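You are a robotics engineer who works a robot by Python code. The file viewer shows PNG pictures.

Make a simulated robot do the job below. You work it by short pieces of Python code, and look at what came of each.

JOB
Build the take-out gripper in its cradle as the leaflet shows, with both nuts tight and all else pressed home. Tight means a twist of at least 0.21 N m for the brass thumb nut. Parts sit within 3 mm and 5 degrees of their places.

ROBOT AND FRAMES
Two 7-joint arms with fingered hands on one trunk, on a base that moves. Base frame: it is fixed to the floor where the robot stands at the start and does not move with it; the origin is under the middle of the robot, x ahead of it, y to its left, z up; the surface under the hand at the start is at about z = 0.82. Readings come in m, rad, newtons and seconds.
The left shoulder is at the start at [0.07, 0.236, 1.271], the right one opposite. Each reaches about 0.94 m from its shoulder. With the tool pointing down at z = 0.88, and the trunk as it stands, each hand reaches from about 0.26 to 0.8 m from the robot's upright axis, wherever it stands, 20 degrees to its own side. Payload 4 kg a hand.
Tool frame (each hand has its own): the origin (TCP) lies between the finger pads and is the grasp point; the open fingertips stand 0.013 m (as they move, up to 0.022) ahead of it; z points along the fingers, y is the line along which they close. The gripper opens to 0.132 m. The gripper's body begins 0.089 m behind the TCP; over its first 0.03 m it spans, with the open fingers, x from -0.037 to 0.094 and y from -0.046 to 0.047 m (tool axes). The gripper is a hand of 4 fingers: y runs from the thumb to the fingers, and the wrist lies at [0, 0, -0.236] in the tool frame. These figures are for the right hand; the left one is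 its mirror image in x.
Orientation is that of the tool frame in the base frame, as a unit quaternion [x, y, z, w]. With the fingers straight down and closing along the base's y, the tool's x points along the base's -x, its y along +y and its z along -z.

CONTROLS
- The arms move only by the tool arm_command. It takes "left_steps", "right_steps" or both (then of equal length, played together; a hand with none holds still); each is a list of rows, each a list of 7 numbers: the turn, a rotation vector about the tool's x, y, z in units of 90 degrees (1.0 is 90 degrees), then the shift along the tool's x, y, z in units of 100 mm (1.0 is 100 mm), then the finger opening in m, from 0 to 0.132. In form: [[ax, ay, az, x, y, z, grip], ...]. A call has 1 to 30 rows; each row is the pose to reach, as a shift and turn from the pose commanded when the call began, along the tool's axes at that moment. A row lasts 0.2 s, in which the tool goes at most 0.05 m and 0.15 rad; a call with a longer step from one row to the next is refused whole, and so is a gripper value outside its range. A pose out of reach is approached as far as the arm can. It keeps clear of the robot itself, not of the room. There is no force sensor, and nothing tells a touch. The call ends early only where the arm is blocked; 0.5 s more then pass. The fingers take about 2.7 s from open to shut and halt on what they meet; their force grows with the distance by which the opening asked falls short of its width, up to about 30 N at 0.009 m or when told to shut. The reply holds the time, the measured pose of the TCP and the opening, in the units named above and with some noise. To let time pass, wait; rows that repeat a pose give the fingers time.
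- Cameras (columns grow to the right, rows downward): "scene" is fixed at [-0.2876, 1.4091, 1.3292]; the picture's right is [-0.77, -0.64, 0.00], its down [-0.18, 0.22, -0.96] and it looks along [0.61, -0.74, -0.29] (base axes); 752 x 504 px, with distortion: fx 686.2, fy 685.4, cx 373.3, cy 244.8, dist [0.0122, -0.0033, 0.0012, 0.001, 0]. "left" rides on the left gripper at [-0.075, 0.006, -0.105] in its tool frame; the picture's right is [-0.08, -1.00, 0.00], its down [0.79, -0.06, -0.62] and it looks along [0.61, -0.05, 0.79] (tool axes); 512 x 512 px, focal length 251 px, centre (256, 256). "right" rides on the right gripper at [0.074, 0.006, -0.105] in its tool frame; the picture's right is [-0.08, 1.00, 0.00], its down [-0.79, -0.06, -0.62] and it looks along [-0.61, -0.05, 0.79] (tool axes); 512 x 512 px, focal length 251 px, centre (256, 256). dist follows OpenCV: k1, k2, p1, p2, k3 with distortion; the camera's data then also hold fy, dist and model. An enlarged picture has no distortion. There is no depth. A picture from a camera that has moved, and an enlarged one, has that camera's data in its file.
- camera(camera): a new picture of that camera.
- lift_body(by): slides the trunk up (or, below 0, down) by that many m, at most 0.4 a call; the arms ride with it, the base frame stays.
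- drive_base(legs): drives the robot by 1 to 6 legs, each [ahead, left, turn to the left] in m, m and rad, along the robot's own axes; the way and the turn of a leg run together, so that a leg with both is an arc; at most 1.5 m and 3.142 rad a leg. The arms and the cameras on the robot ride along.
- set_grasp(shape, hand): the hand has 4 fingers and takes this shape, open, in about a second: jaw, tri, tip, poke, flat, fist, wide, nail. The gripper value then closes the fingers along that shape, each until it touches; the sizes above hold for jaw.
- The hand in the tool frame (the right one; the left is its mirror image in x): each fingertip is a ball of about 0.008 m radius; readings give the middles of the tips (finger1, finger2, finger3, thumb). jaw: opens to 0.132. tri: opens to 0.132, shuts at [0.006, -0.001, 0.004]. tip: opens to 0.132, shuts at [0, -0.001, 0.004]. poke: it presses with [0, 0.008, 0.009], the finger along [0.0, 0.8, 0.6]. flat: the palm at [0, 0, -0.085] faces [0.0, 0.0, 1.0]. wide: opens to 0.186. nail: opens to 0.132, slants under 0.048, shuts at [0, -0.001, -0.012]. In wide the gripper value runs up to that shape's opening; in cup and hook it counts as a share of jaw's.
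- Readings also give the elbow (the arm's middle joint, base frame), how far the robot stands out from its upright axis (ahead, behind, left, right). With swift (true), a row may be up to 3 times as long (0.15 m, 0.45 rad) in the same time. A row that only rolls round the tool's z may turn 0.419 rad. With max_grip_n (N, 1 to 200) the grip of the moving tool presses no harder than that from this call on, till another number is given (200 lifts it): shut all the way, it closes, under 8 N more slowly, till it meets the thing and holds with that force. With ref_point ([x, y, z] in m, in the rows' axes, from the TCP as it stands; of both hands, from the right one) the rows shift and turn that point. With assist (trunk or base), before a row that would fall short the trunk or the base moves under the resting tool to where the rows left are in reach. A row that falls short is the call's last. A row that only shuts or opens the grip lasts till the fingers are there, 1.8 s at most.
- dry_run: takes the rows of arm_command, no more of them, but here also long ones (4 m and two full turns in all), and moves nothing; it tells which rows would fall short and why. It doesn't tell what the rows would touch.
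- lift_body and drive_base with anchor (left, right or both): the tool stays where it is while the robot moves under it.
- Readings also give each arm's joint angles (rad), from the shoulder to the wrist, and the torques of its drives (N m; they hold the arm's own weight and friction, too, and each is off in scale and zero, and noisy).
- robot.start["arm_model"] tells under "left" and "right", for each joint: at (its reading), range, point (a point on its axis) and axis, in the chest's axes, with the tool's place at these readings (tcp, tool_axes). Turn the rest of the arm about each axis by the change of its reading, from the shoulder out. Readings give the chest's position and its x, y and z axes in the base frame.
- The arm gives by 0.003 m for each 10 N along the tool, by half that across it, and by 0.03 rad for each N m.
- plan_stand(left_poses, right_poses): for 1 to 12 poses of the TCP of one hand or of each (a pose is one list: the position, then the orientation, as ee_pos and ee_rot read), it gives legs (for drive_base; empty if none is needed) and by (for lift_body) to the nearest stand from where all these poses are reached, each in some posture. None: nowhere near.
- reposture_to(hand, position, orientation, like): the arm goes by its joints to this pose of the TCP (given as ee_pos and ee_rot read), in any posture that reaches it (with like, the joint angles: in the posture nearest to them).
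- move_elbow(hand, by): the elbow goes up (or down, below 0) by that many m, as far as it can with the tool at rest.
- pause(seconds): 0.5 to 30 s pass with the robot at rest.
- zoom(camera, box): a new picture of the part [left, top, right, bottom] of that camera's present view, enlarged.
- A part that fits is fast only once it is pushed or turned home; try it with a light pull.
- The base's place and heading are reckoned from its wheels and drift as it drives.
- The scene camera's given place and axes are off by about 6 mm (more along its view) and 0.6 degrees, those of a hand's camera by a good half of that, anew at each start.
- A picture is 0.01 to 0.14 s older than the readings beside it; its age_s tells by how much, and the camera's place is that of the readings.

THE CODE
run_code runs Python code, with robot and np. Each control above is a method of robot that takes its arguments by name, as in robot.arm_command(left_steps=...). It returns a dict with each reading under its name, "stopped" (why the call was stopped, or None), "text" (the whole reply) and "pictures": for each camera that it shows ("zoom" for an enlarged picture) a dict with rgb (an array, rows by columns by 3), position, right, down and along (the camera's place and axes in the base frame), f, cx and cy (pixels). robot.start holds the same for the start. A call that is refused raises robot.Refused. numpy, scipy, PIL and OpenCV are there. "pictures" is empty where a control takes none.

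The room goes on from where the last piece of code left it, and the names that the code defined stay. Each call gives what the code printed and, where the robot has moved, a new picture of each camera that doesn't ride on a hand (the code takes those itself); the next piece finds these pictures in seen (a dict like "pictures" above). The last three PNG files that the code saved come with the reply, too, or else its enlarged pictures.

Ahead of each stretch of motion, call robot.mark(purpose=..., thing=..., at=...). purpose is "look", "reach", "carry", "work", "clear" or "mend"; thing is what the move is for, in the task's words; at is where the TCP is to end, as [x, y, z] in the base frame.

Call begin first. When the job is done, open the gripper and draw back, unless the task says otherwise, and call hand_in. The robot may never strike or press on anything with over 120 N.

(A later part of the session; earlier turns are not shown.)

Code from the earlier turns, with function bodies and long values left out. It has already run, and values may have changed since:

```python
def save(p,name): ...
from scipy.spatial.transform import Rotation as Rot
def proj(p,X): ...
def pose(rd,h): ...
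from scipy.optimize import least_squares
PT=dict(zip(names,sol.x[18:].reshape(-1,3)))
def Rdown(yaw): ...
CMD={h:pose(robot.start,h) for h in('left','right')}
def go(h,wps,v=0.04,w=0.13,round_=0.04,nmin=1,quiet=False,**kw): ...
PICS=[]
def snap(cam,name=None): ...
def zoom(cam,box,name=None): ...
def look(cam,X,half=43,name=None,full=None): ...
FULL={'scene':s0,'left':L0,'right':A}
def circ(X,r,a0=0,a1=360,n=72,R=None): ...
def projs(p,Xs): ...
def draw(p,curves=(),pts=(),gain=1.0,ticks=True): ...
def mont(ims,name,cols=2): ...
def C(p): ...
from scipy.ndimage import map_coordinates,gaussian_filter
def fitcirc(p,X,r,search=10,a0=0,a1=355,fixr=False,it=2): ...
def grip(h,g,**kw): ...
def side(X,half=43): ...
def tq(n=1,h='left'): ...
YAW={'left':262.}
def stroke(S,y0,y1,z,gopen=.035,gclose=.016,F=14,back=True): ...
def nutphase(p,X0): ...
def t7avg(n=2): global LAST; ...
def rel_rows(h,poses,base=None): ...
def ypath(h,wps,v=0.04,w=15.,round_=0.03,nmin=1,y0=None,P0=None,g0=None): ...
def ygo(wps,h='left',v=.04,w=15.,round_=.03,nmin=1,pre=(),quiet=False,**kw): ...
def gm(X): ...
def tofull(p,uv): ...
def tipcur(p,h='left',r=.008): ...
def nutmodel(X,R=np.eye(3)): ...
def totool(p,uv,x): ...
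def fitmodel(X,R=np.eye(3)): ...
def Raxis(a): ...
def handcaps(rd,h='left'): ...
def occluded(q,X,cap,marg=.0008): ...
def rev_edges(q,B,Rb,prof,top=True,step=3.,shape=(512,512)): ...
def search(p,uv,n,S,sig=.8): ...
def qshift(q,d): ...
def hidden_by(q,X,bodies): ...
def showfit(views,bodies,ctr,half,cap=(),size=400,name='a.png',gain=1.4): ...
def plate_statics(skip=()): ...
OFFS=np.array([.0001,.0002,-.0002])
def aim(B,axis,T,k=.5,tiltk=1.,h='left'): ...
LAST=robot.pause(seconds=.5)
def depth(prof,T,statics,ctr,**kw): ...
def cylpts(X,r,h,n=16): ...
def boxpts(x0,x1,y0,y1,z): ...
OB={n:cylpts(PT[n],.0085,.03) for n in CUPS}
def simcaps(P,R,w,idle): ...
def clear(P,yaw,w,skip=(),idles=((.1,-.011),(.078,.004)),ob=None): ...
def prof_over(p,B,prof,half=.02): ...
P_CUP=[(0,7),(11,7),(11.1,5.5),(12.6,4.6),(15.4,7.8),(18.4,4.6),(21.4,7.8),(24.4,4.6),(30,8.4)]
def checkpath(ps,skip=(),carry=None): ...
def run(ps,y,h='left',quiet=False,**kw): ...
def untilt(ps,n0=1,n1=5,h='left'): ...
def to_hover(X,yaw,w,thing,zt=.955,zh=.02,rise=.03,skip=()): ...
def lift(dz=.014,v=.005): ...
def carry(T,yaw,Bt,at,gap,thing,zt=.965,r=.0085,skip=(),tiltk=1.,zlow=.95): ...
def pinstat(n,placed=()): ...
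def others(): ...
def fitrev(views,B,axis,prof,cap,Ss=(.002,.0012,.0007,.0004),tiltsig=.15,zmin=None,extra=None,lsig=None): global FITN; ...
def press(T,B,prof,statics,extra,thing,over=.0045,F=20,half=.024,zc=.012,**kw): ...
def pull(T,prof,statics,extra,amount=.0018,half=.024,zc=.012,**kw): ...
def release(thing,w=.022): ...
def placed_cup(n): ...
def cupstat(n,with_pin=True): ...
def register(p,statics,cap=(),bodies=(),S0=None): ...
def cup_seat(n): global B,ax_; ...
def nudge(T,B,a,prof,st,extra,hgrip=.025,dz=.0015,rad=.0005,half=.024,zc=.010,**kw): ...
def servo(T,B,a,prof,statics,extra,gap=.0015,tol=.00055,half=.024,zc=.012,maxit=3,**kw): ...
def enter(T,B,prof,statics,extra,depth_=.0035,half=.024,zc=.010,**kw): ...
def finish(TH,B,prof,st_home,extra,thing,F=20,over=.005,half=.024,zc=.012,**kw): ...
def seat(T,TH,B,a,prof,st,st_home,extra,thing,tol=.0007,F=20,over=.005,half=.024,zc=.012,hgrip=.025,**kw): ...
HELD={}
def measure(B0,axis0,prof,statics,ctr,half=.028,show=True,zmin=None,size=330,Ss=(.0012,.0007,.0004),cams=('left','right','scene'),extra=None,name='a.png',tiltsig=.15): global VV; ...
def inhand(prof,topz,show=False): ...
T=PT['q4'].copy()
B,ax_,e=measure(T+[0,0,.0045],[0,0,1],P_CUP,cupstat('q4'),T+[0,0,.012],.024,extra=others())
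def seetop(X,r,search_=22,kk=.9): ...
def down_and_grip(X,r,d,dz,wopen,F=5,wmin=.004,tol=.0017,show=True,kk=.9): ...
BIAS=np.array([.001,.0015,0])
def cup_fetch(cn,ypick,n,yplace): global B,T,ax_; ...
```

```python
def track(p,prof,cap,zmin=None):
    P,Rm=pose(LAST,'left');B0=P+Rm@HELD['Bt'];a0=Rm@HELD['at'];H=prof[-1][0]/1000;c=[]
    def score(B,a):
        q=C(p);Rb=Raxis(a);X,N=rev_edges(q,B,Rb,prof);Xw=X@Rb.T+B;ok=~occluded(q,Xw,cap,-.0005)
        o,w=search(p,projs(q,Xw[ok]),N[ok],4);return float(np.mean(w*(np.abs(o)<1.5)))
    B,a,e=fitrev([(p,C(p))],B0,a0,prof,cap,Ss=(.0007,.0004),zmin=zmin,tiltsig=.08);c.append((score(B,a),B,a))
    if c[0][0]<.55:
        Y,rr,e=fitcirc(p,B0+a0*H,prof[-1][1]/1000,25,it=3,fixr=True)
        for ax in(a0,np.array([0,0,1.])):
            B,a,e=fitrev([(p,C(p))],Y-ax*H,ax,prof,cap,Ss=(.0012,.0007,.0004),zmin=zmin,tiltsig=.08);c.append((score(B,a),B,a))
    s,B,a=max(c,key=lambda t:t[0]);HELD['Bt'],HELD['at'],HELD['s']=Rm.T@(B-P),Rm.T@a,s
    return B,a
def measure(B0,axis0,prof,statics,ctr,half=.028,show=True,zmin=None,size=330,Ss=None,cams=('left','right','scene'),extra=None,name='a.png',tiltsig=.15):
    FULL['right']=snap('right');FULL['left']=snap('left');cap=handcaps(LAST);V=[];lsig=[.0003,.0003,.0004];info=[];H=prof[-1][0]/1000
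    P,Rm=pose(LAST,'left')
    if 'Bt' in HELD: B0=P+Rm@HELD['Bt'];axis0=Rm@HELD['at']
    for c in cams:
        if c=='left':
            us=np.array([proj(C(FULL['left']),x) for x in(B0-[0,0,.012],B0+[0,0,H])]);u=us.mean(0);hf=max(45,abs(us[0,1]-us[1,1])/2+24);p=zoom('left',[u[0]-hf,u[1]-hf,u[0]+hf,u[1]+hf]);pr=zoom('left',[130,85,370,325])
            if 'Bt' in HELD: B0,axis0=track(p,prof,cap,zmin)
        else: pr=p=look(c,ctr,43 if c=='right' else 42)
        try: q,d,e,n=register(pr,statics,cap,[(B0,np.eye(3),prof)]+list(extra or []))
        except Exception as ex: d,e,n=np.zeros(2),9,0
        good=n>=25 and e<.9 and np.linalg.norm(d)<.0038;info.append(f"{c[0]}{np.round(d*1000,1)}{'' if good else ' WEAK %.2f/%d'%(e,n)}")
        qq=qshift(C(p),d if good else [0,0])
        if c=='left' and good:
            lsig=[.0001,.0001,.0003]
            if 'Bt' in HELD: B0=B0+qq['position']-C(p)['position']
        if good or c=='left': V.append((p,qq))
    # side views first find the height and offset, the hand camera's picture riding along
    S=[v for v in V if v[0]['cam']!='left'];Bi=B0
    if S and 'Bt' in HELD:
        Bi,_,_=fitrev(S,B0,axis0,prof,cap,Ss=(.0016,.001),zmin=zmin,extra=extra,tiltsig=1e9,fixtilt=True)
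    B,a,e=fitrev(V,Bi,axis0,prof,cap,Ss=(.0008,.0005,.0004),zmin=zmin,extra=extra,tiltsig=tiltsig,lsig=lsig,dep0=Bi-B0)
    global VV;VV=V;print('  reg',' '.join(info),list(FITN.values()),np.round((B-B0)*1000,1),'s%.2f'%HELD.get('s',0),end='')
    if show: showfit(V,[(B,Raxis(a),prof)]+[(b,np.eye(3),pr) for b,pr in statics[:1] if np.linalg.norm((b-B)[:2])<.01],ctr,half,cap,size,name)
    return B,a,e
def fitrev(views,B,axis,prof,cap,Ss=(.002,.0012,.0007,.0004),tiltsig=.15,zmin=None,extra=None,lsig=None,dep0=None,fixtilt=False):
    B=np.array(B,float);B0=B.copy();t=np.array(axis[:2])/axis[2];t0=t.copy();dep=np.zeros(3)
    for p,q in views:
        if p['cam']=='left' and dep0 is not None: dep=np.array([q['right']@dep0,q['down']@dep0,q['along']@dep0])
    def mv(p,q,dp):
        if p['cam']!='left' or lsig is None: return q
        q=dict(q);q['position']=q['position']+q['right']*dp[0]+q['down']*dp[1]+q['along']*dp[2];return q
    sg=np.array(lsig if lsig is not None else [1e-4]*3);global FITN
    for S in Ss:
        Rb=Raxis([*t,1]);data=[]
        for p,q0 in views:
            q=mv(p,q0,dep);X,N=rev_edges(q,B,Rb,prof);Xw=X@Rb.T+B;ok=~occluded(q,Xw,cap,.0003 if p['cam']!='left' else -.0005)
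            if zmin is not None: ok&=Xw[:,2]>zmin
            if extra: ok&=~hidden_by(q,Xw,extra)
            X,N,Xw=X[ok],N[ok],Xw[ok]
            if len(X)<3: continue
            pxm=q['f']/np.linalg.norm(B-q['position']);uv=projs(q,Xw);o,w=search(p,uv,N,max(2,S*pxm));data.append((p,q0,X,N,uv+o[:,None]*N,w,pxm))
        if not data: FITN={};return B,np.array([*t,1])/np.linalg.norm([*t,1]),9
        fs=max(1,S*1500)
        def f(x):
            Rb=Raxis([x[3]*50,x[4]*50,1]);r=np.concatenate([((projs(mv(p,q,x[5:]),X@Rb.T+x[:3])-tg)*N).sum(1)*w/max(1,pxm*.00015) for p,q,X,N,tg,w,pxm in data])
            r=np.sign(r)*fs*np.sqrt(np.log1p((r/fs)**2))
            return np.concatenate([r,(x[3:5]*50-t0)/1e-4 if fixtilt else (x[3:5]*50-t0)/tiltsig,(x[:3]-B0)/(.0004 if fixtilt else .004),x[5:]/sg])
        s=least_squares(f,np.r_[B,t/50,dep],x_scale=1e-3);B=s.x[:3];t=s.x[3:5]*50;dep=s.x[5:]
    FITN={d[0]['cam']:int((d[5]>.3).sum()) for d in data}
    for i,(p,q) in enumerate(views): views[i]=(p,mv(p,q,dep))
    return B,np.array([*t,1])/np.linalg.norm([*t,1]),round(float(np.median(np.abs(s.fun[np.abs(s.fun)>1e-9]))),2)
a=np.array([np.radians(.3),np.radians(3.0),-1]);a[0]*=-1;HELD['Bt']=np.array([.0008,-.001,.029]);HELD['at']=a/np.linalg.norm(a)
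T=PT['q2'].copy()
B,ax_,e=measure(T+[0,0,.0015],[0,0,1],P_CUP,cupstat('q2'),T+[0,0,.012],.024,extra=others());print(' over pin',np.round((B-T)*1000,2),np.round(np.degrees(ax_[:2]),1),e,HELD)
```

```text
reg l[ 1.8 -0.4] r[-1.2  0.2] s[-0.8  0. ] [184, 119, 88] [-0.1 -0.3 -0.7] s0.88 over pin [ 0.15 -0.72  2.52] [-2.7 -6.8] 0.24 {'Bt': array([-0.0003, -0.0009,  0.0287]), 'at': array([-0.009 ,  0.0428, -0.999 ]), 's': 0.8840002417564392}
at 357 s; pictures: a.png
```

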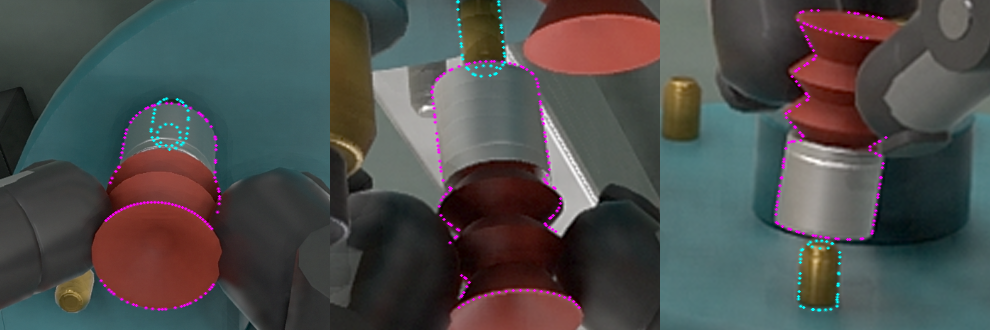

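```python
def servo(T,B,a,prof,statics,extra,gap=.0015,tol=.00055,half=.024,zc=.012,maxit=3,**kw):
    for it in range(maxit):
        tk=1. if np.degrees(np.linalg.norm(a[:2]))>1.2 else 0.
        P,R=aim(B,a,T+[0,0,gap],k=0,tiltk=tk);d=P-CMD['left'][0];e=(T-B)[:2]
        d[:2]-=np.sign(e)*np.minimum(np.abs(e)*.3,[.0005,.0003])
        if it and B[2]-T[2]>.0008: d[2]=0
        go('left',[(CMD['left'][0]+d,R,None)],v=.0015,w=.03,nmin=3,quiet=True)
        B,a,e=measure(T+[0,0,gap],[0,0,1],prof,statics,T+[0,0,zc],half,extra=extra,show=False,**kw);print(' at gap',np.round((B-T)*1000,2),np.round(np.degrees(a[:2]),1),e)
        if HELD.get('s',1)<.5 or np.degrees(np.linalg.norm(a[:2]))>3 or np.linalg.norm(B-T)>.005: return B,a,False
        if np.linalg.norm((B-T)[:2])<tol+it*.0001 and np.degrees(np.linalg.norm(a[:2]))<2: return B,a,True
    return B,a,False
cup_seat('q2')
```

```text
reg l[ 1.7 -0.5] r[-1.2  0.2] s[-0.8  0. ] [179, 121, 80] [-0.  -0.2 -0.4] s0.89 at gap [0.52 0.38 0.69] [-0.5 -0.2] 0.24
  reg l[ 0.9 -1.5] r[-1.2  0.1] s[-0.8  0.1] [177, 116, 85] [-0.1  0.6  0.7] s0.89 entered [ 0.16 -0.25 -3.37] [-0.3 -0.2] 0.24
t=359.4 left P=[0.409  0.1935 0.9213] yaw=70.0 dP=[ 0.   0.1 -1.1] dR=[ 0.29 -0.19 -0.11] w=0.0132 stop=None
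t=361.0 left P=[0.4099 0.1926 0.9165] yaw=70.0 dP=[ 0.9 -0.8  4.3] dR=[ 0.23 -0.1  -0.11] w=0.0128 stop=None
  reg l[-0.6 -0.7] r[-1.1 -0.3] s[-0.8  0.1] [175, 102, 85] [-0.2 -0.1 -0.4] s0.81 pressed [-0.11 -0.14  0.09] [0.  0.5] 0.22 tq [14.99, -1.99, 4.21, -0.69]
t=362.4 left P=[0.4085 0.1944 0.9176] yaw=70.0 dP=[-0.5  1.  -2.4] dR=[ 0.23 -0.1  -0.11] w=0.0115 stop=None
  reg l[1.  0.1] r[-1.1  0.5] s[-0.8  0. ] [160, 104, 75] [-0.2 -0.4 -0.7] s0.83 pulled [-0.13 -0.04  0.02] [-0.1  0.4] 0.26 tq [20.28, -1.92, 8.84, -1.15]
home
at 362 s; pictures: scene, a.png
```

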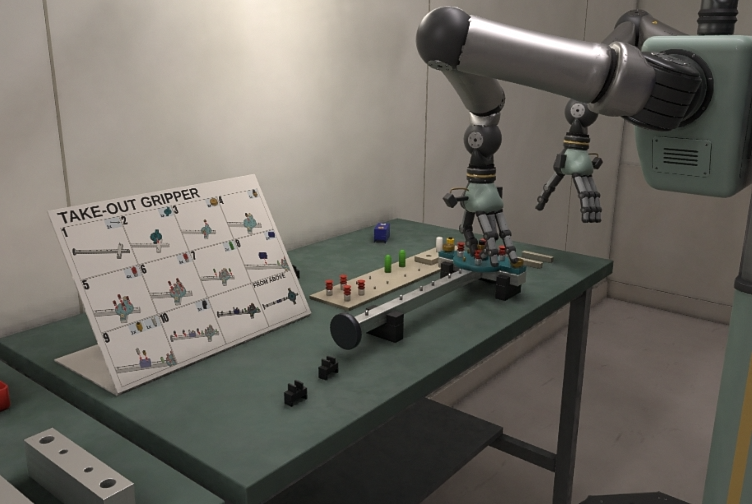

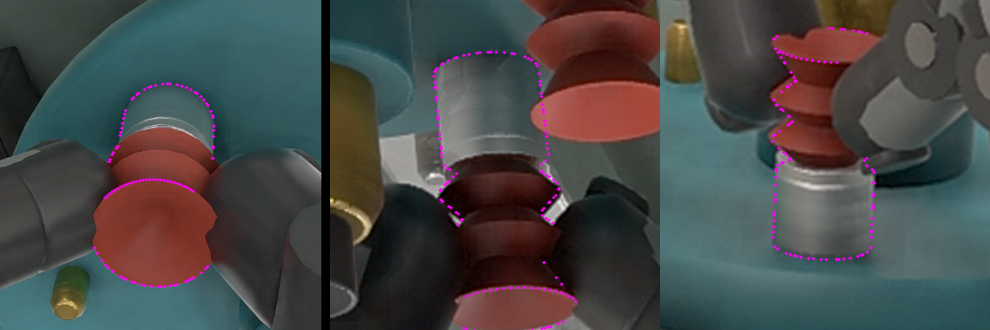

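```python
ob=dict(OB);ob['cq2']=cylpts(PT['q2']+[0,0,.0215],.0085,.03)
def Rt(y): return Rdown(y)@Rot.from_euler('x',-2.8,degrees=True).as_matrix()
print((Rt(0)@np.array([0,.05,-1]))[:2])
YP={}
for n,rg in(('q1',range(-58,-40,2)),('q3',range(84,104,2)),('q5',range(122,140,2)),('q7',range(212,230,2))):
    T=PT[n]-[0,0,.00865];r=[(clear(T+[0,0,.027],Rt(y),.0225,skip=[n,'plate'],ob=ob)[0],y) for y in rg];print(n,[(float(a),b) for a,b in r]);YP[n]=max(r)[1]
    ob['c'+n]=cylpts(T+[0,0,.03],.0085,.03)
print(YP)
```

```text
[0.     0.0011]
q1 [(-0.2, -58), (0.6, -56), (1.5, -54), (2.4, -52), (3.2, -50), (2.7, -48), (1.8, -46), (0.9, -44), (0.1, -42)]
q3 [(-1.4, 84), (-0.6, 86), (0.1, 88), (1.0, 90), (1.9, 92), (2.6, 94), (3.1, 96), (2.2, 98), (1.3, 100), (0.4, 102)]
q5 [(-0.1, 122), (0.8, 124), (1.7, 126), (2.5, 128), (2.6, 130), (2.0, 132), (1.1, 134), (0.3, 136), (-0.5, 138)]
q7 [(-0.2, 212), (0.7, 214), (1.6, 216), (2.4, 218), (3.1, 220), (2.6, 222), (1.7, 224), (0.8, 226), (0.0, 228)]
{'q1': -50, 'q3': 96, 'q5': 130, 'q7': 220}
at 362 s; pictures: none, as the robot has not moved
```

```python
BIAS=np.array([.0007,.0008,0])
release('red suction cup');placed_cup('q2')
print(cup_fetch('cupa4',0,'q1',-50))
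```

```text
open 0.0227
path (np.float64(10.0), 'cupa3:T', 13)
t=367.2 left P=[0.5861 0.4127 0.8762] yaw=-0.1 dP=[-0.1  1.5 -1.6] dR=[ 0.11 -0.11 -0.11] w=0.0263 stop=None
hover [ 1.   0.  18.6] 8.38 0.021
top in tool [ 0.8 -0.1 -1.5] 8.39 0.029
gripped 0.0133
in hand: foot [-0.5 -0.5 28.6] tilt [-0.8 -0.5] 0.11
path (np.float64(6.9), 'cq2:T', 14)
t=375.9 left P=[0.4428 0.1946 0.9309] yaw=-50.2 dP=[-0.5 -0.5  0.5] dR=[-0.14 -0.05 -0.21] w=0.0124 stop=None
  reg l[-0.6  1. ] r[-1.   0.5] s[-0.9 -0. ] [170, 70, 85] [0.1 0.  0.6] s0.79 over pin [-0.01 -1.32  4.18] [0.2 0.5] 0.27
True
at 376 s; pictures: scene, a.png
```

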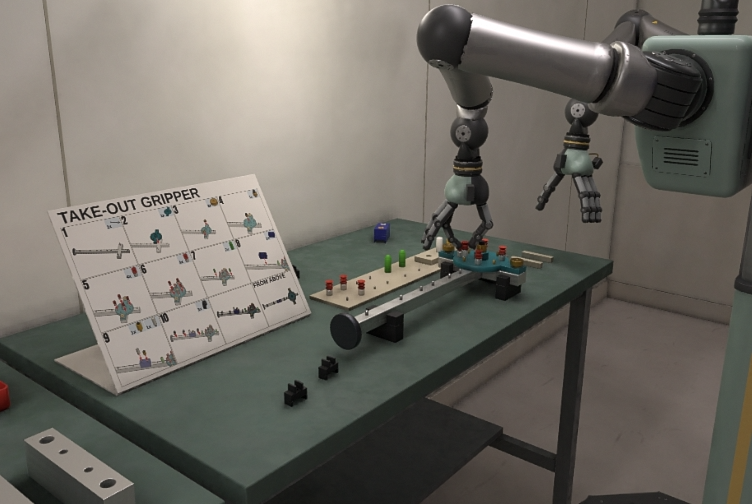

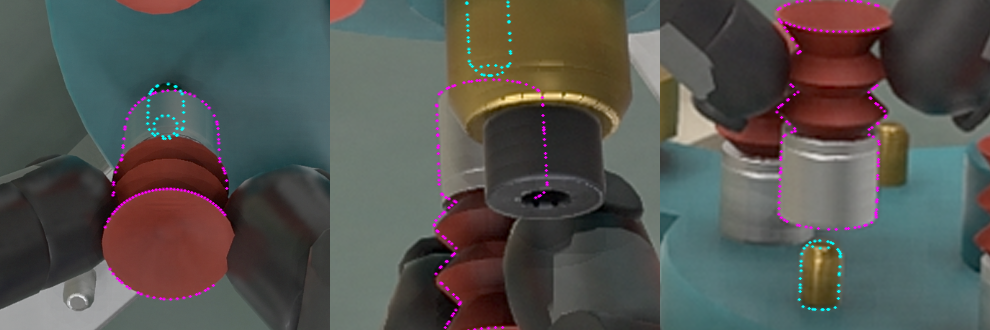

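```python
cup_seat('q1')
```

```text
reg l[-0.4  0.2] r[-1.   0.5] s[-0.9 -0. ] [181, 59, 83] [-0.1  0.1 -0.1] s0.82 at gap [0.77 0.85 1.21] [0.2 0.6] 0.25
  reg l[-1.1 -0.4] r[-1.   0.5] s[-0.9 -0. ] [168, 52, 93] [-0.2  0.4 -0.6] s0.85 at gap [0.12 0.18 1.12] [0.2 0.6] 0.24
  reg l[-0.5  0.4] r[-1.1  0.5] s[-0.9  0. ] [177, 46, 93] [ 0.1 -0.   0.5] s0.88 entered [-0.18 -0.4  -3.04] [0.4 0.1] 0.25
t=379.1 left P=[0.4434 0.1945 0.9243] yaw=-50.3 dP=[ 0.7 -0.9  1.2] dR=[-0.19 -0.15 -0.31] w=0.0124 stop=None
t=380.9 left P=[0.4429 0.1951 0.9151] yaw=-50.3 dP=[ 0.2 -0.3  2.6] dR=[-0.14 -0.3  -0.31] w=0.0123 stop=None
  reg l[-0.7  0.2] r[-0.8  0.2] s[-1.   0.1] [187, 34, 79] [ 0.2 -0.3  0.8] s0.81 pressed [-0.42  0.04 -0.04] [ 1.8 -0.4] 0.25 tq [16.14, -3.0, 6.32, -1.05]
t=382.4 left P=[0.4434 0.1948 0.9162] yaw=-50.3 dP=[ 0.7 -0.6 -2.4] dR=[-0.09 -0.2  -0.31] w=0.0110 stop=None
  reg l[-0.9 -0.3] r[ 0.4 -0.1] s[-1.  -0.1] [175, 29, 81] [ 0.  -0.1  0.1] s0.82 pulled [-0.45  0.12 -0.06] [ 1.3 -0.4] 0.23 tq [20.64, -1.6, 8.96, -1.22]
home
at 382 s; pictures: scene, a.png
```

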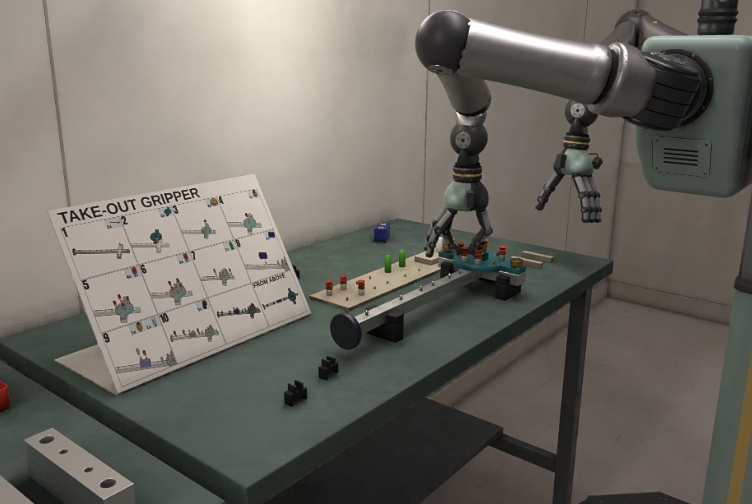

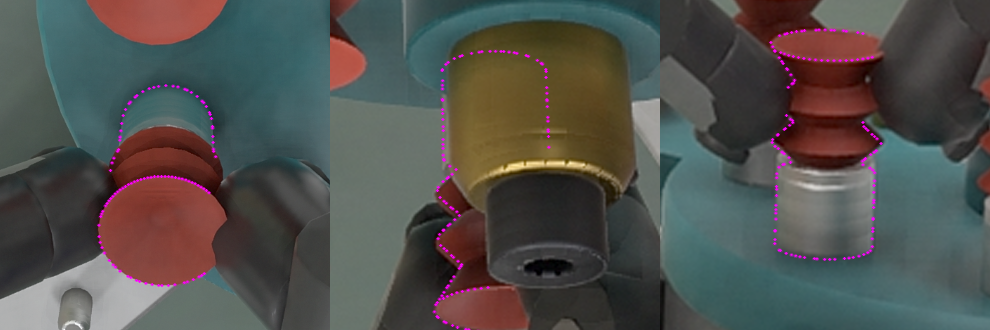

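```python
release('red suction cup');placed_cup('q1')
print(cup_fetch('cupa3',78,'q3',95))
```

```text
open 0.0217
path (np.float64(12.5), 'cupa3:F', 14)
t=387.3 left P=[0.5872 0.3662 0.8775] yaw=78.0 dP=[ 1.2  0.2 -0.2] dR=[ 0.02  0.16 -0.02] w=0.0246 stop=None
hover [-0.1  1.4 19.6] 8.41 0.021
top in tool [-0.2  1.1 -2.5] 8.37 0.023
gripped 0.0113
in hand: foot [ 0.8 -0.6 28.7] tilt [-0.4  0.3] 0.1
path (np.float64(6.2), 'cq2:T', 15)
t=395.1 left P=[0.3854 0.1699 0.93  ] yaw=94.9 dP=[ 1.3  0.1 -0.5] dR=[-0.2   0.04 -0.13] w=0.0101 stop=None
  reg l[ 0.6 -0.6] r[ 0.3 -0.1] s[-0.9 -0. ] [185, 90, 87] [-0.1  0.1 -0.2] s0.90 over pin [0.88 0.62 5.56] [-0.2 -0. ] 0.24
True
at 395 s; pictures: scene, a.png
```

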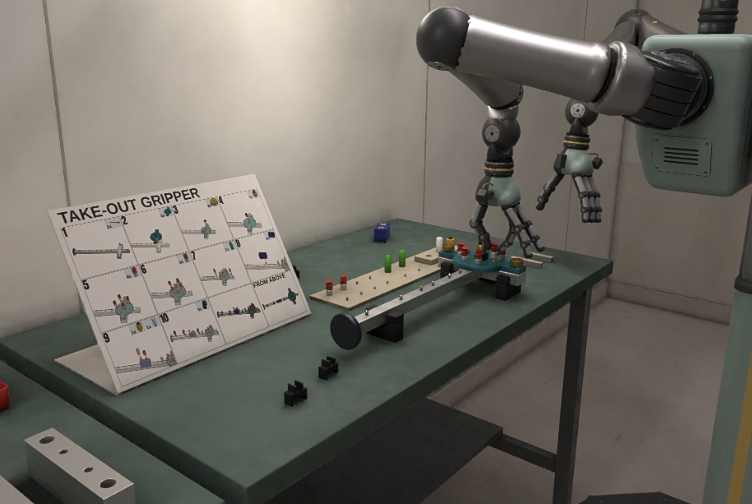

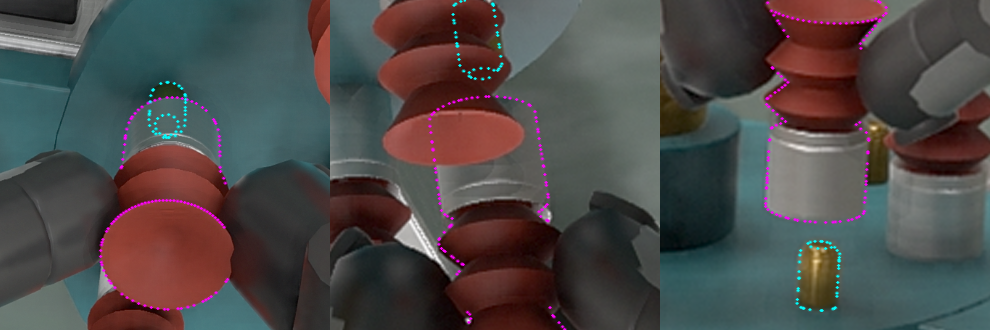

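```python
cup_seat('q3')
```

```text
reg l[ 1.4 -0.9] r[ 0.3 -0.2] s[-0.9 -0. ] [182, 82, 95] [-0.4  0.8  1.2] s0.86 at gap [-0.25  0.28  1.1 ] [-0.1  0.2] 0.27
  reg l[ 1.3 -0.7] r[ 0.4 -0.2] s[-0.9  0.1] [179, 92, 88] [-0.  -0.  -0.2] s0.89 entered [ 0.02  0.23 -3.05] [-3.3  0.7] 0.26
t=397.5 left P=[0.3826 0.1703 0.9222] yaw=94.9 dP=[-0.9  1.1  0.3] dR=[-0.2   0.04 -0.13] w=0.0103 stop=None
t=399.1 left P=[0.3825 0.1699 0.9155] yaw=94.8 dP=[-1.   0.7  4.2] dR=[-0.2   0.04 -0.22] w=0.0096 stop=None
  reg l[2.  0.4] r[-1.3  0.5] s[-0.8 -0. ] [174, 73, 76] [-0.1 -0.  -0.2] s0.97 pressed [-0.23 -0.03 -0.06] [-1.8  0.2] 0.24 tq [13.7, -1.63, 4.35, -0.15]
t=400.4 left P=[0.3834 0.1704 0.9157] yaw=94.8 dP=[-0.1  1.2 -3.3] dR=[-0.13  0.29 -0.22] w=0.0094 stop=None
  reg l[ 1.8 -0.5] r[-1.2 -1.2] s[-0.9  0. ] [169, 69, 74] [ 0.3 -0.8 -1.4] s0.97 pulled [-0.15 -0.11 -0.09] [-1.8  0.2] 0.26 tq [18.88, -0.96, 7.2, 0.0]
home
at 400 s; pictures: scene, a.png
```

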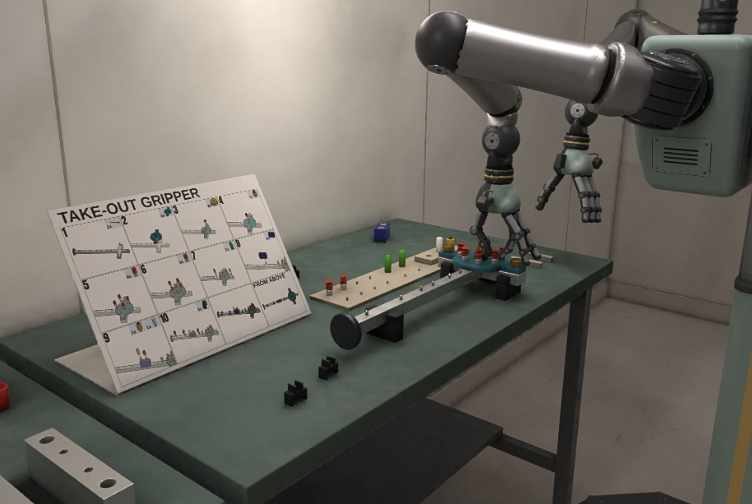

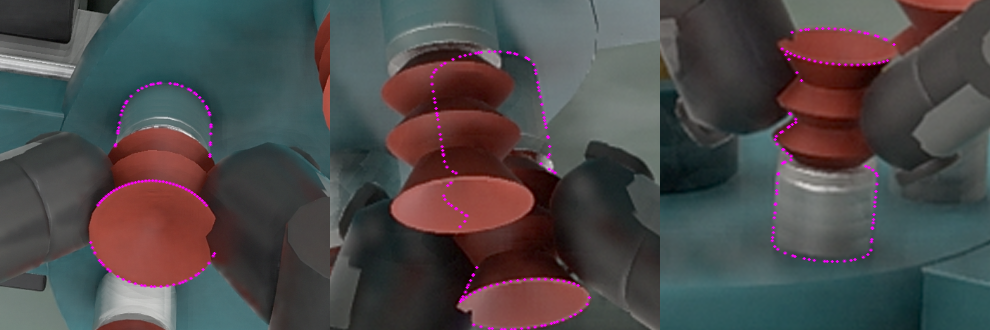

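```python
release('red suction cup');placed_cup('q3')
print(cup_fetch('cupb3',125,'q5',130))
```

```text
open 0.0238
path (np.float64(12.5), 'cupb3:F', 14)
t=405.5 left P=[0.6368 0.3675 0.8772] yaw=125.0 dP=[ 0.8  1.1 -0.5] dR=[-0.15 -0.05 -0.03] w=0.0256 stop=None
hover [ 0.9  0.2 18.4] 8.47 0.025
top in tool [-1.8 -0.5  0.3] 8.39 0.022
gripped 0.0118
in hand: foot [-0.2 -1.1 28.8] tilt [-0.2  1.9] 0.12
path (np.float64(5.8), 'fitting:part', 11)
t=414.1 left P=[0.4087 0.1101 0.9317] yaw=130.1 dP=[-0.2 -0.3  1. ] dR=[-0.15  0.07  0.1 ] w=0.0090 stop=None
  reg l[1.6 1.1] r[-1.  -1.3] s[-0.8 -0.1] [187, 141, 58] [ 0.3 -0.2 -0.3] s0.83 over pin [-1.16 -1.11  5.07] [ 0. -0.] 0.24
True
at 414 s; pictures: scene, a.png
```

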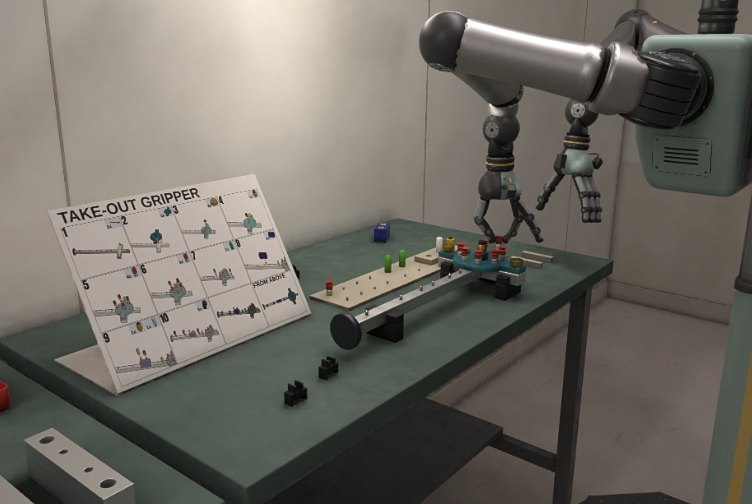

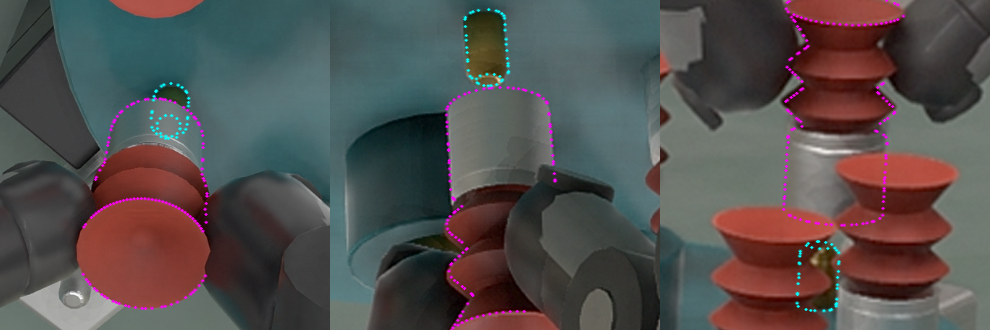

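```python
cup_seat('q5')
```

```text
reg l[2. 2.] r[-0.9 -1.2] s[-0.8 -0.1] [186, 126, 58] [0.2 0.2 0.7] s0.78 at gap [-0.59  0.43  0.55] [0.1 0.3] 0.25
  reg l[0.5 1.1] r[-0.9 -1.3] s[-0.8 -0.1] [194, 128, 68] [-0.   0.4  1.1] s0.74 at gap [0.05 0.09 0.97] [0.1 0.2] 0.29
  reg l[1.1 0.2] r[-0.9 -1.3] s[-0.9 -0. ] [186, 123, 57] [0.  0.2 0.8] s0.77 entered [ 0.31  0.2  -2.44] [-0.7  1.2] 0.27
t=417.4 left P=[0.411  0.1108 0.9237] yaw=130.1 dP=[ 0.9 -0.1  0.1] dR=[-0.15  0.07  0.1 ] w=0.0090 stop=None
t=419.2 left P=[0.4104 0.1097 0.9162] yaw=130.1 dP=[ 0.3 -1.2  3.8] dR=[ 0.01 -0.13  0.05] w=0.0101 stop=None
  reg l[1.2 0.5] r[-1.2  0.5] s[-0.8 -0.1] [173, 105, 27] [-0.1  0.3  0.7] s0.81 pressed [ 0.37 -0.09 -0.26] [-0.3  0.1] 0.22 tq [15.82, -1.07, 4.92, -0.29]
t=420.5 left P=[0.4106 0.1109 0.9176] yaw=130.1 dP=[ 0.5  0.  -2.1] dR=[-0.04  0.02  0.05] w=0.0097 stop=None
  reg l[ 1.1 -0.4] r[-1.6  0.4] s[-0.8 -0.1] [171, 110, 24] [-0.1  0.2  0.4] s0.77 pulled [ 0.35 -0.04 -0.17] [-0.5  0.2] 0.25 tq [20.9, -0.13, 8.69, -0.55]
home
at 421 s; pictures: scene, a.png
```

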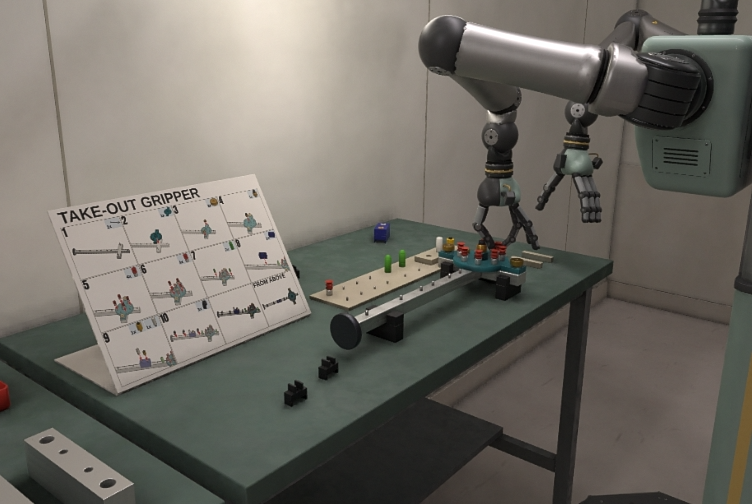

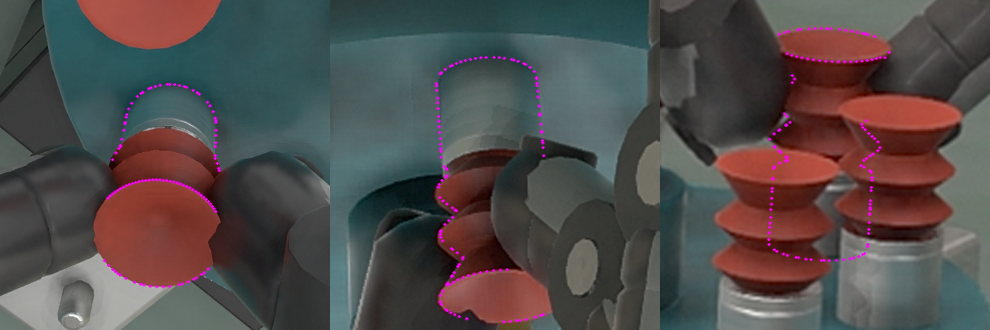

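```python
BIAS=np.array([.001,.001,0])
release('red suction cup');placed_cup('q5')
print(cup_fetch('cupb4',215,'q7',220))
```

```text
open 0.0234
path (np.float64(12.5), 'cupb4:F', 15)
t=427.0 left P=[0.6363 0.4125 0.8776] yaw=-144.8 dP=[ 0.2  1.3 -0.2] dR=[0.   0.   0.17] w=0.0278 stop=None
hover [-0.9  0.1 19.5] 8.41 0.019
top in tool [-1. -1. -2.] 8.39 0.023
gripped 0.0121
in hand: foot [-1.1 -1.6 23.1] tilt [-4.9  2. ] 0.33
path (np.float64(1.7), 'cq0:T', 17)
t=436.1 left P=[0.472  0.1365 0.9243] yaw=-140.0 dP=[ 1.1 -0.1 -0.5] dR=[ 0.06  0.03 -0.09] w=0.0120 stop=None
  reg l[-0.8  1.6] r[-1.6  0.5] s[-0.9 -0. ] [168, 118, 14] [0.1 0.  0.1] s0.81 over pin [ 1.63  0.64 -0.21] [4.8 1.6] 0.19
True
at 436 s; pictures: scene, a.png
```

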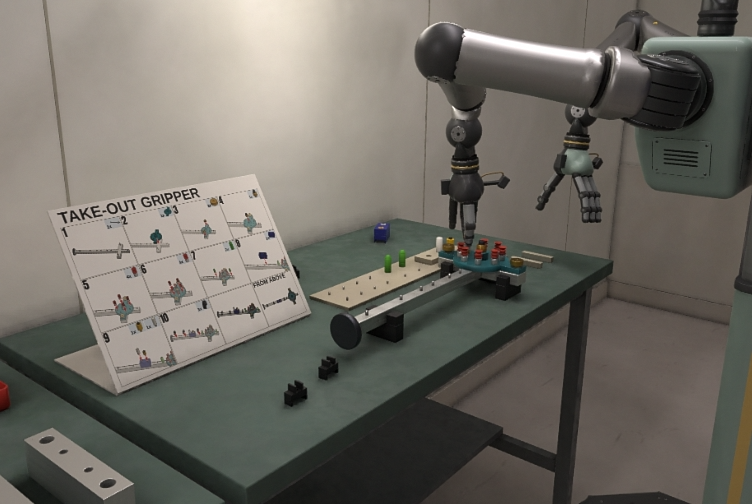

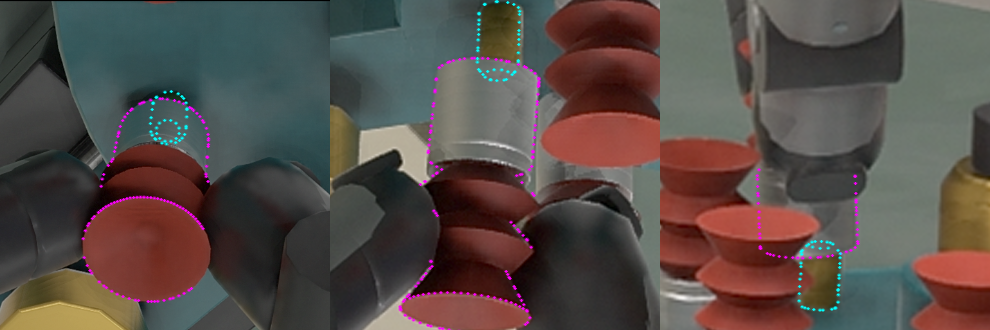

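```python
def inhand(prof,topz,show=False):
    FULL['left']=snap('left');P,Rm=pose(LAST,'left');H=prof[-1][0]/1000;B0=P+[0,0,topz-H]
    p=look('left',B0+[0,0,H*.6],45);cap=handcaps(LAST);best=None
    Y,rr,e=fitcirc(p,B0+[0,0,H],prof[-1][1]/1000,25,it=3,fixr=True)
    for ty in(0,.035,-.025):
        a0=Rm@np.array([0,ty,-1.]);HELD['Bt']=Rm.T@(Y-a0*H-P);HELD['at']=Rm.T@a0
        for k in range(2): track(p,prof,cap)
        if best is None or HELD['s']>best['s']: best=dict(HELD)
    HELD.update(best);Bt,at=HELD['Bt'],HELD['at']
    if show: showfit([(p,C(p))],[(P+Rm@Bt,Raxis(Rm@at),prof)],B0+[0,0,H/2],max(.02,H*.62),cap,400,'b.png')
    print('in hand: foot',np.round(Bt*1000,1),'tilt',np.round(np.degrees(at[:2]),1),'score %.2f'%HELD['s'])
    return Bt,at,1-HELD['s']
T=PT['q7'].copy()
P,R=aim(B,ax_,T+[0,0,.0025],k=0)
go('left',[(CMD['left'][0]+[0,0,.002],None,None),(P,R,None)],v=.0015,w=.03,round_=.001)
B,ax_,e=measure(T,[0,0,1],P_CUP,cupstat('q7'),T+[0,0,.012],.024,extra=others());print(' over pin',np.round((B-T)*1000,2),np.round(np.degrees(ax_[:2]),1),e)
if np.degrees(np.linalg.norm(ax_[:2]))<2: cup_seat('q7')
```

```text
t=437.7 left P=[0.4683 0.1346 0.9276] yaw=-140.1 dP=[ 1.3 -0.6 -0. ] dR=[0.22 0.07 0.08] w=0.0120 stop=None
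  reg l[0.2 1.2] r[-1.  -0.5] s[-0.9 -0.1] [182, 120, 18] [-0.1 -0.3  1.2] s0.84 over pin [-0.17  0.4   3.  ] [-0.7 -0.8] 0.24
  reg l[-2.1  1.4] r[-1.1 -0.1] s[-0.9 -0.1] [42, 50, 12] [ 1.1  0.7 -1. ] s0.12 at gap [-3.12  3.34  2.67] [ 1.  -3.8] 0.27
not centred
at 439 s; pictures: scene, a.png
```

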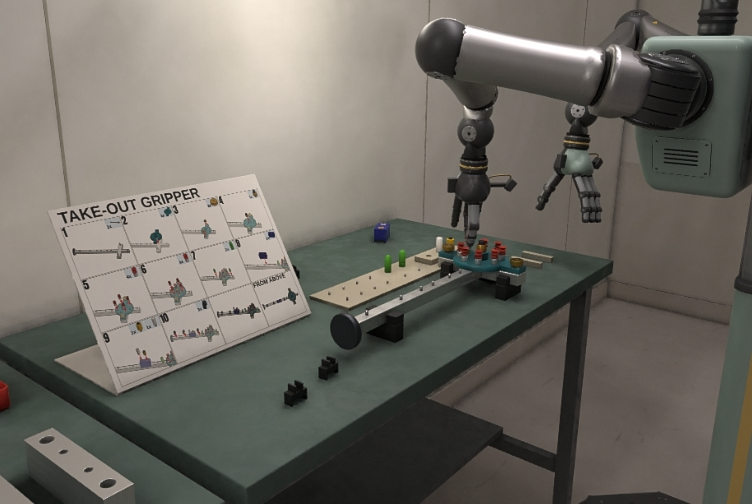

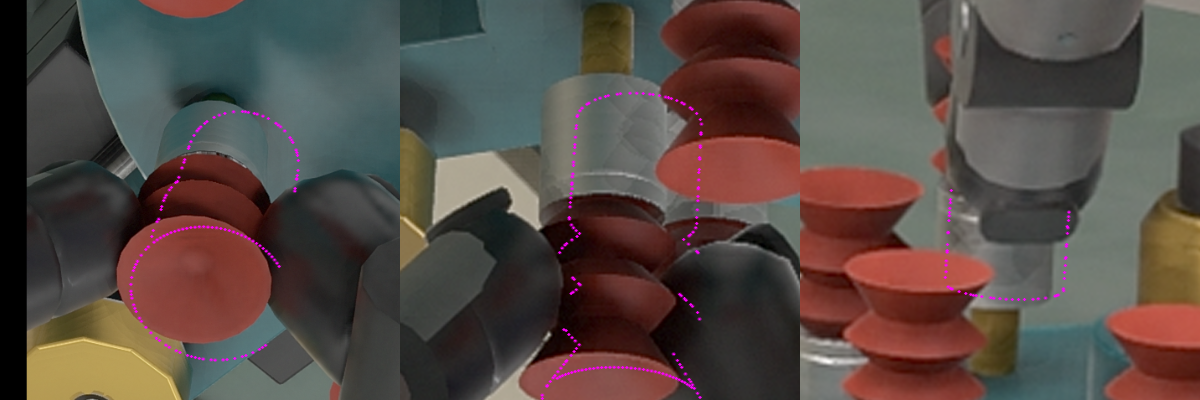

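```python
_track=track
def track(p,prof,cap,zmin=None):
    old=dict(HELD);B,a=_track(p,prof,cap,zmin)
    if HELD['s']<.6:
        best=dict(HELD);P,Rm=pose(LAST,'left')
        for dy,dx,ty in((.001,0,0),(-.001,0,0),(0,.0012,0),(0,-.0012,0),(0,0,.04),(0,0,-.04),(.002,0,0),(-.002,0,0)):
            HELD.update(old);HELD['Bt']=old['Bt']+[dx,dy-ty*prof[-1][0]/1000,0];HELD['at']=old['at']+[0,ty,0];_track(p,prof,cap,zmin)
            if HELD['s']>best['s']: best=dict(HELD)
            if best['s']>.72: break
        HELD.update(best);B,a=P+Rm@HELD['Bt'],Rm@HELD['at']
    return B,a
inhand(P_CUP,.002)
B,ax_,e=measure(T,[0,0,1],P_CUP,cupstat('q7'),T+[0,0,.012],.024,extra=others());print(' over pin',np.round((B-T)*1000,2),np.round(np.degrees(ax_[:2]),1),e,LAST['left_fingertips'])
```

```text
in hand: foot [ 1.7  0.8 30.2] tilt [-0.9  3.6] score 0.88
  reg l[-2.1  1.4] r[-1.1 -0.1] s[-0.9 -0.1] [158, 55, 18] [-0.1 -0.2  0.5] s0.82 over pin [ 0.03  0.92 -1.33] [-0.6 -0.6] 0.22 [[-0.0224, 0.0825, 0.0014], [-0.0002, 0.0134, 0.0056], [0.0233, 0.0893, -0.0009], [0.0001, -0.0148, 0.0041]]
at 439 s; pictures: a.png
```

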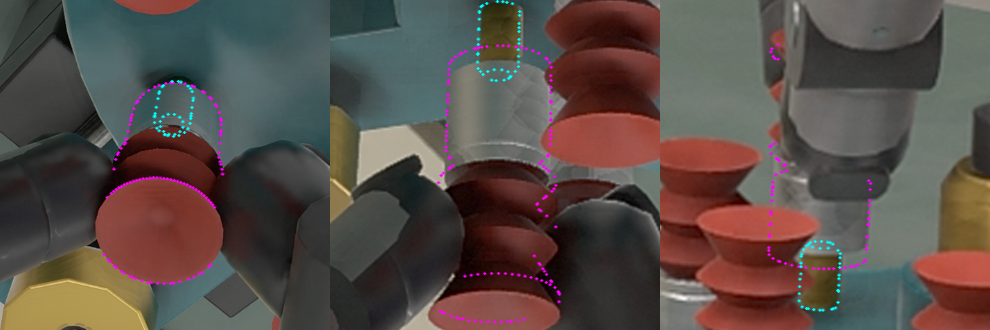

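```python
def edgescore(p,q,Xw,N):
    if 'G' not in p:
        if 'sm' not in p: p['sm']=gaussian_filter(np.sqrt(p['rgb'].astype(np.float32)/255),(.8,.8,0))
        p['G']=[np.gradient(gaussian_filter(p['sm'][...,k],.7)) for k in range(3)]
    uv=projs(q,Xw);H,W=p['rgb'].shape[:2];j=np.clip(uv[:,0].astype(int),0,W-1);i=np.clip(uv[:,1].astype(int),0,H-1)
    return np.minimum(np.sqrt(sum((g[1][i,j]*N[:,0]+g[0][i,j]*N[:,1])**2 for g in p['G'])),.03).sum()
def raysearch(S,B0,axis0,prof,cap,u,zmin,extra):
    Rb=Raxis(axis0);D=[]
    for p,q in S:
        X,N=rev_edges(q,B0,Rb,prof);Xw=X@Rb.T+B0;ok=~occluded(q,Xw,cap,.0003)
        if zmin is not None: ok&=Xw[:,2]>zmin
        if extra: ok&=~hidden_by(q,Xw,extra)
        if ok.sum()>3: D.append((p,q,Xw[ok],N[ok]))
    e1=np.cross(u,[0,0,1]);e1/=np.linalg.norm(e1);e2=np.cross(u,e1);best=(-1,np.zeros(3))
    for s in np.arange(-.004,.00401,.00033):
        for a in(-.0005,0,.0005):
            for b in(-.0005,0,.0005):
                d=u*s+e1*a+e2*b;sc=sum(edgescore(p,q,Xw+d,N) for p,q,Xw,N in D)*(1-.08*(s/.004)**2)
                if sc>best[0]: best=(sc,d)
    return B0+best[1]
def measure(B0,axis0,prof,statics,ctr,half=.028,show=True,zmin=None,size=330,Ss=None,cams=('left','right','scene'),extra=None,name='a.png',tiltsig=.15):
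    FULL['right']=snap('right');FULL['left']=snap('left');cap=handcaps(LAST);V=[];lsig=[.0003,.0003,.0004];info=[];H=prof[-1][0]/1000
    P,Rm=pose(LAST,'left')
    if 'Bt' in HELD: B0=P+Rm@HELD['Bt'];axis0=Rm@HELD['at']
    for c in cams:
        if c=='left':
            us=np.array([proj(C(FULL['left']),x) for x in(B0-[0,0,.012],B0+[0,0,H])]);u=us.mean(0);hf=max(45,abs(us[0,1]-us[1,1])/2+24);p=zoom('left',[u[0]-hf,u[1]-hf,u[0]+hf,u[1]+hf]);pr=zoom('left',[130,85,370,325])
            if 'Bt' in HELD: B0,axis0=track(p,prof,cap,zmin)
        else: pr=p=look(c,ctr,43 if c=='right' else 42)
        try: q,d,e,n=register(pr,statics,cap,[(B0,np.eye(3),prof)]+list(extra or []))
        except Exception as ex: d,e,n=np.zeros(2),9,0
        good=n>=25 and e<.9 and np.linalg.norm(d)<.0038;info.append(f"{c[0]}{np.round(d*1000,1)}{'' if good else ' WEAK %.2f/%d'%(e,n)}")
        qq=qshift(C(p),d if good else [0,0])
        if c=='left' and good:
            lsig=[.0001,.0001,.0005]
            if 'Bt' in HELD: B0=B0+qq['position']-C(p)['position']
        if good or c=='left': V.append((p,qq))
    S=[v for v in V if v[0]['cam']!='left'];Bi=B0
    if S and 'Bt' in HELD:
        u=B0+axis0*H/2-V[0][1]['position'];u/=np.linalg.norm(u)
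        Bi=raysearch(S,B0,axis0,prof,cap,u,zmin,extra)
        Bi,_,_=fitrev(S,Bi,axis0,prof,cap,Ss=(.001,.0007),zmin=zmin,extra=extra,fixtilt=True)
    B,a,e=fitrev(V,Bi,axis0,prof,cap,Ss=(.0008,.0005,.0004),zmin=zmin,extra=extra,tiltsig=tiltsig,lsig=lsig,dep0=Bi-B0)
    global VV;VV=V;print('  reg',' '.join(info),list(FITN.values()),np.round((B-B0)*1000,1),'s%.2f'%HELD.get('s',0),end='')
    if show: showfit(V,[(B,Raxis(a),prof)]+[(b,np.eye(3),pr) for b,pr in statics[:1] if np.linalg.norm((b-B)[:2])<.01],ctr,half,cap,size,name)
    return B,a,e
B,ax_,e=measure(T,[0,0,1],P_CUP,cupstat('q7'),T+[0,0,.012],.024,extra=others());print(' over pin',np.round((B-T)*1000,2),np.round(np.degrees(ax_[:2]),1),e)
```

```text
reg l[-2.1  1.4] r[-1.1 -0.1] s[-0.9 -0.1] [168, 105, 19] [-0.6 -1.1  2.9] s0.82 over pin [-0.51  0.07  1.01] [-0.7 -0.7] 0.28
at 439 s; pictures: a.png
```

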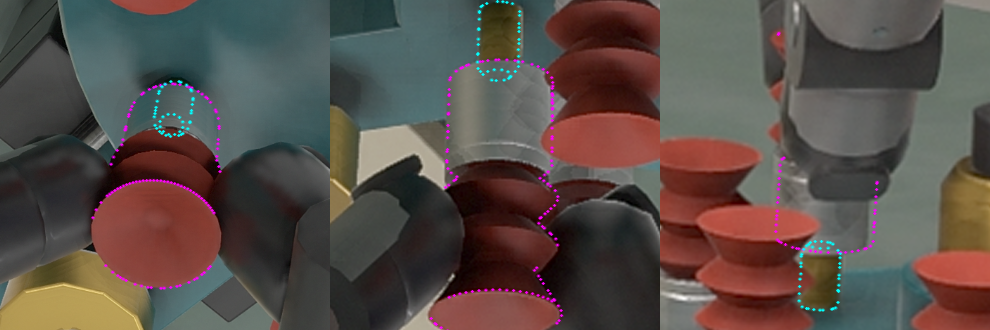

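```python
Ms=[];Rs_=[]
for p in PICS:
    if p['cam']=='left':
        P,Rm=pose(p['rd'],'left');Ms.append(Rm.T@(p['position']-P));Rs_.append(Rm.T@np.array([p['right'],p['down'],p['along']]).T)
Ms=np.array(Ms)*1000;print(np.median(Ms,0),Ms.std(0));print(np.round(Ms[-8:],1))
MP=np.median(Ms,0)/1000;U_,_,Vt=np.linalg.svd(np.mean(Rs_,0));MR=U_@Vt
def toolpose(p):
    U_,_,Vt=np.linalg.svd(np.array([p['right'],p['down'],p['along']]).T);Rm=U_@Vt@MR.T
    return p['position']-Rm@MP,Rm
```

```text
[ -74.2807    5.7841 -104.3508] [0.8129 0.885  0.9517]
[[ -75.4    6.2 -104.6]
 [ -72.3    5.2 -105.7]
 [ -75.     6.2 -105.4]
 [ -75.1    4.  -104.4]
 [ -73.6    7.8 -102.1]
 [ -73.6    7.8 -102.1]
 [ -73.6    7.8 -102.1]
 [ -73.6    7.8 -102.1]]
at 439 s; pictures: none, as the robot has not moved
```

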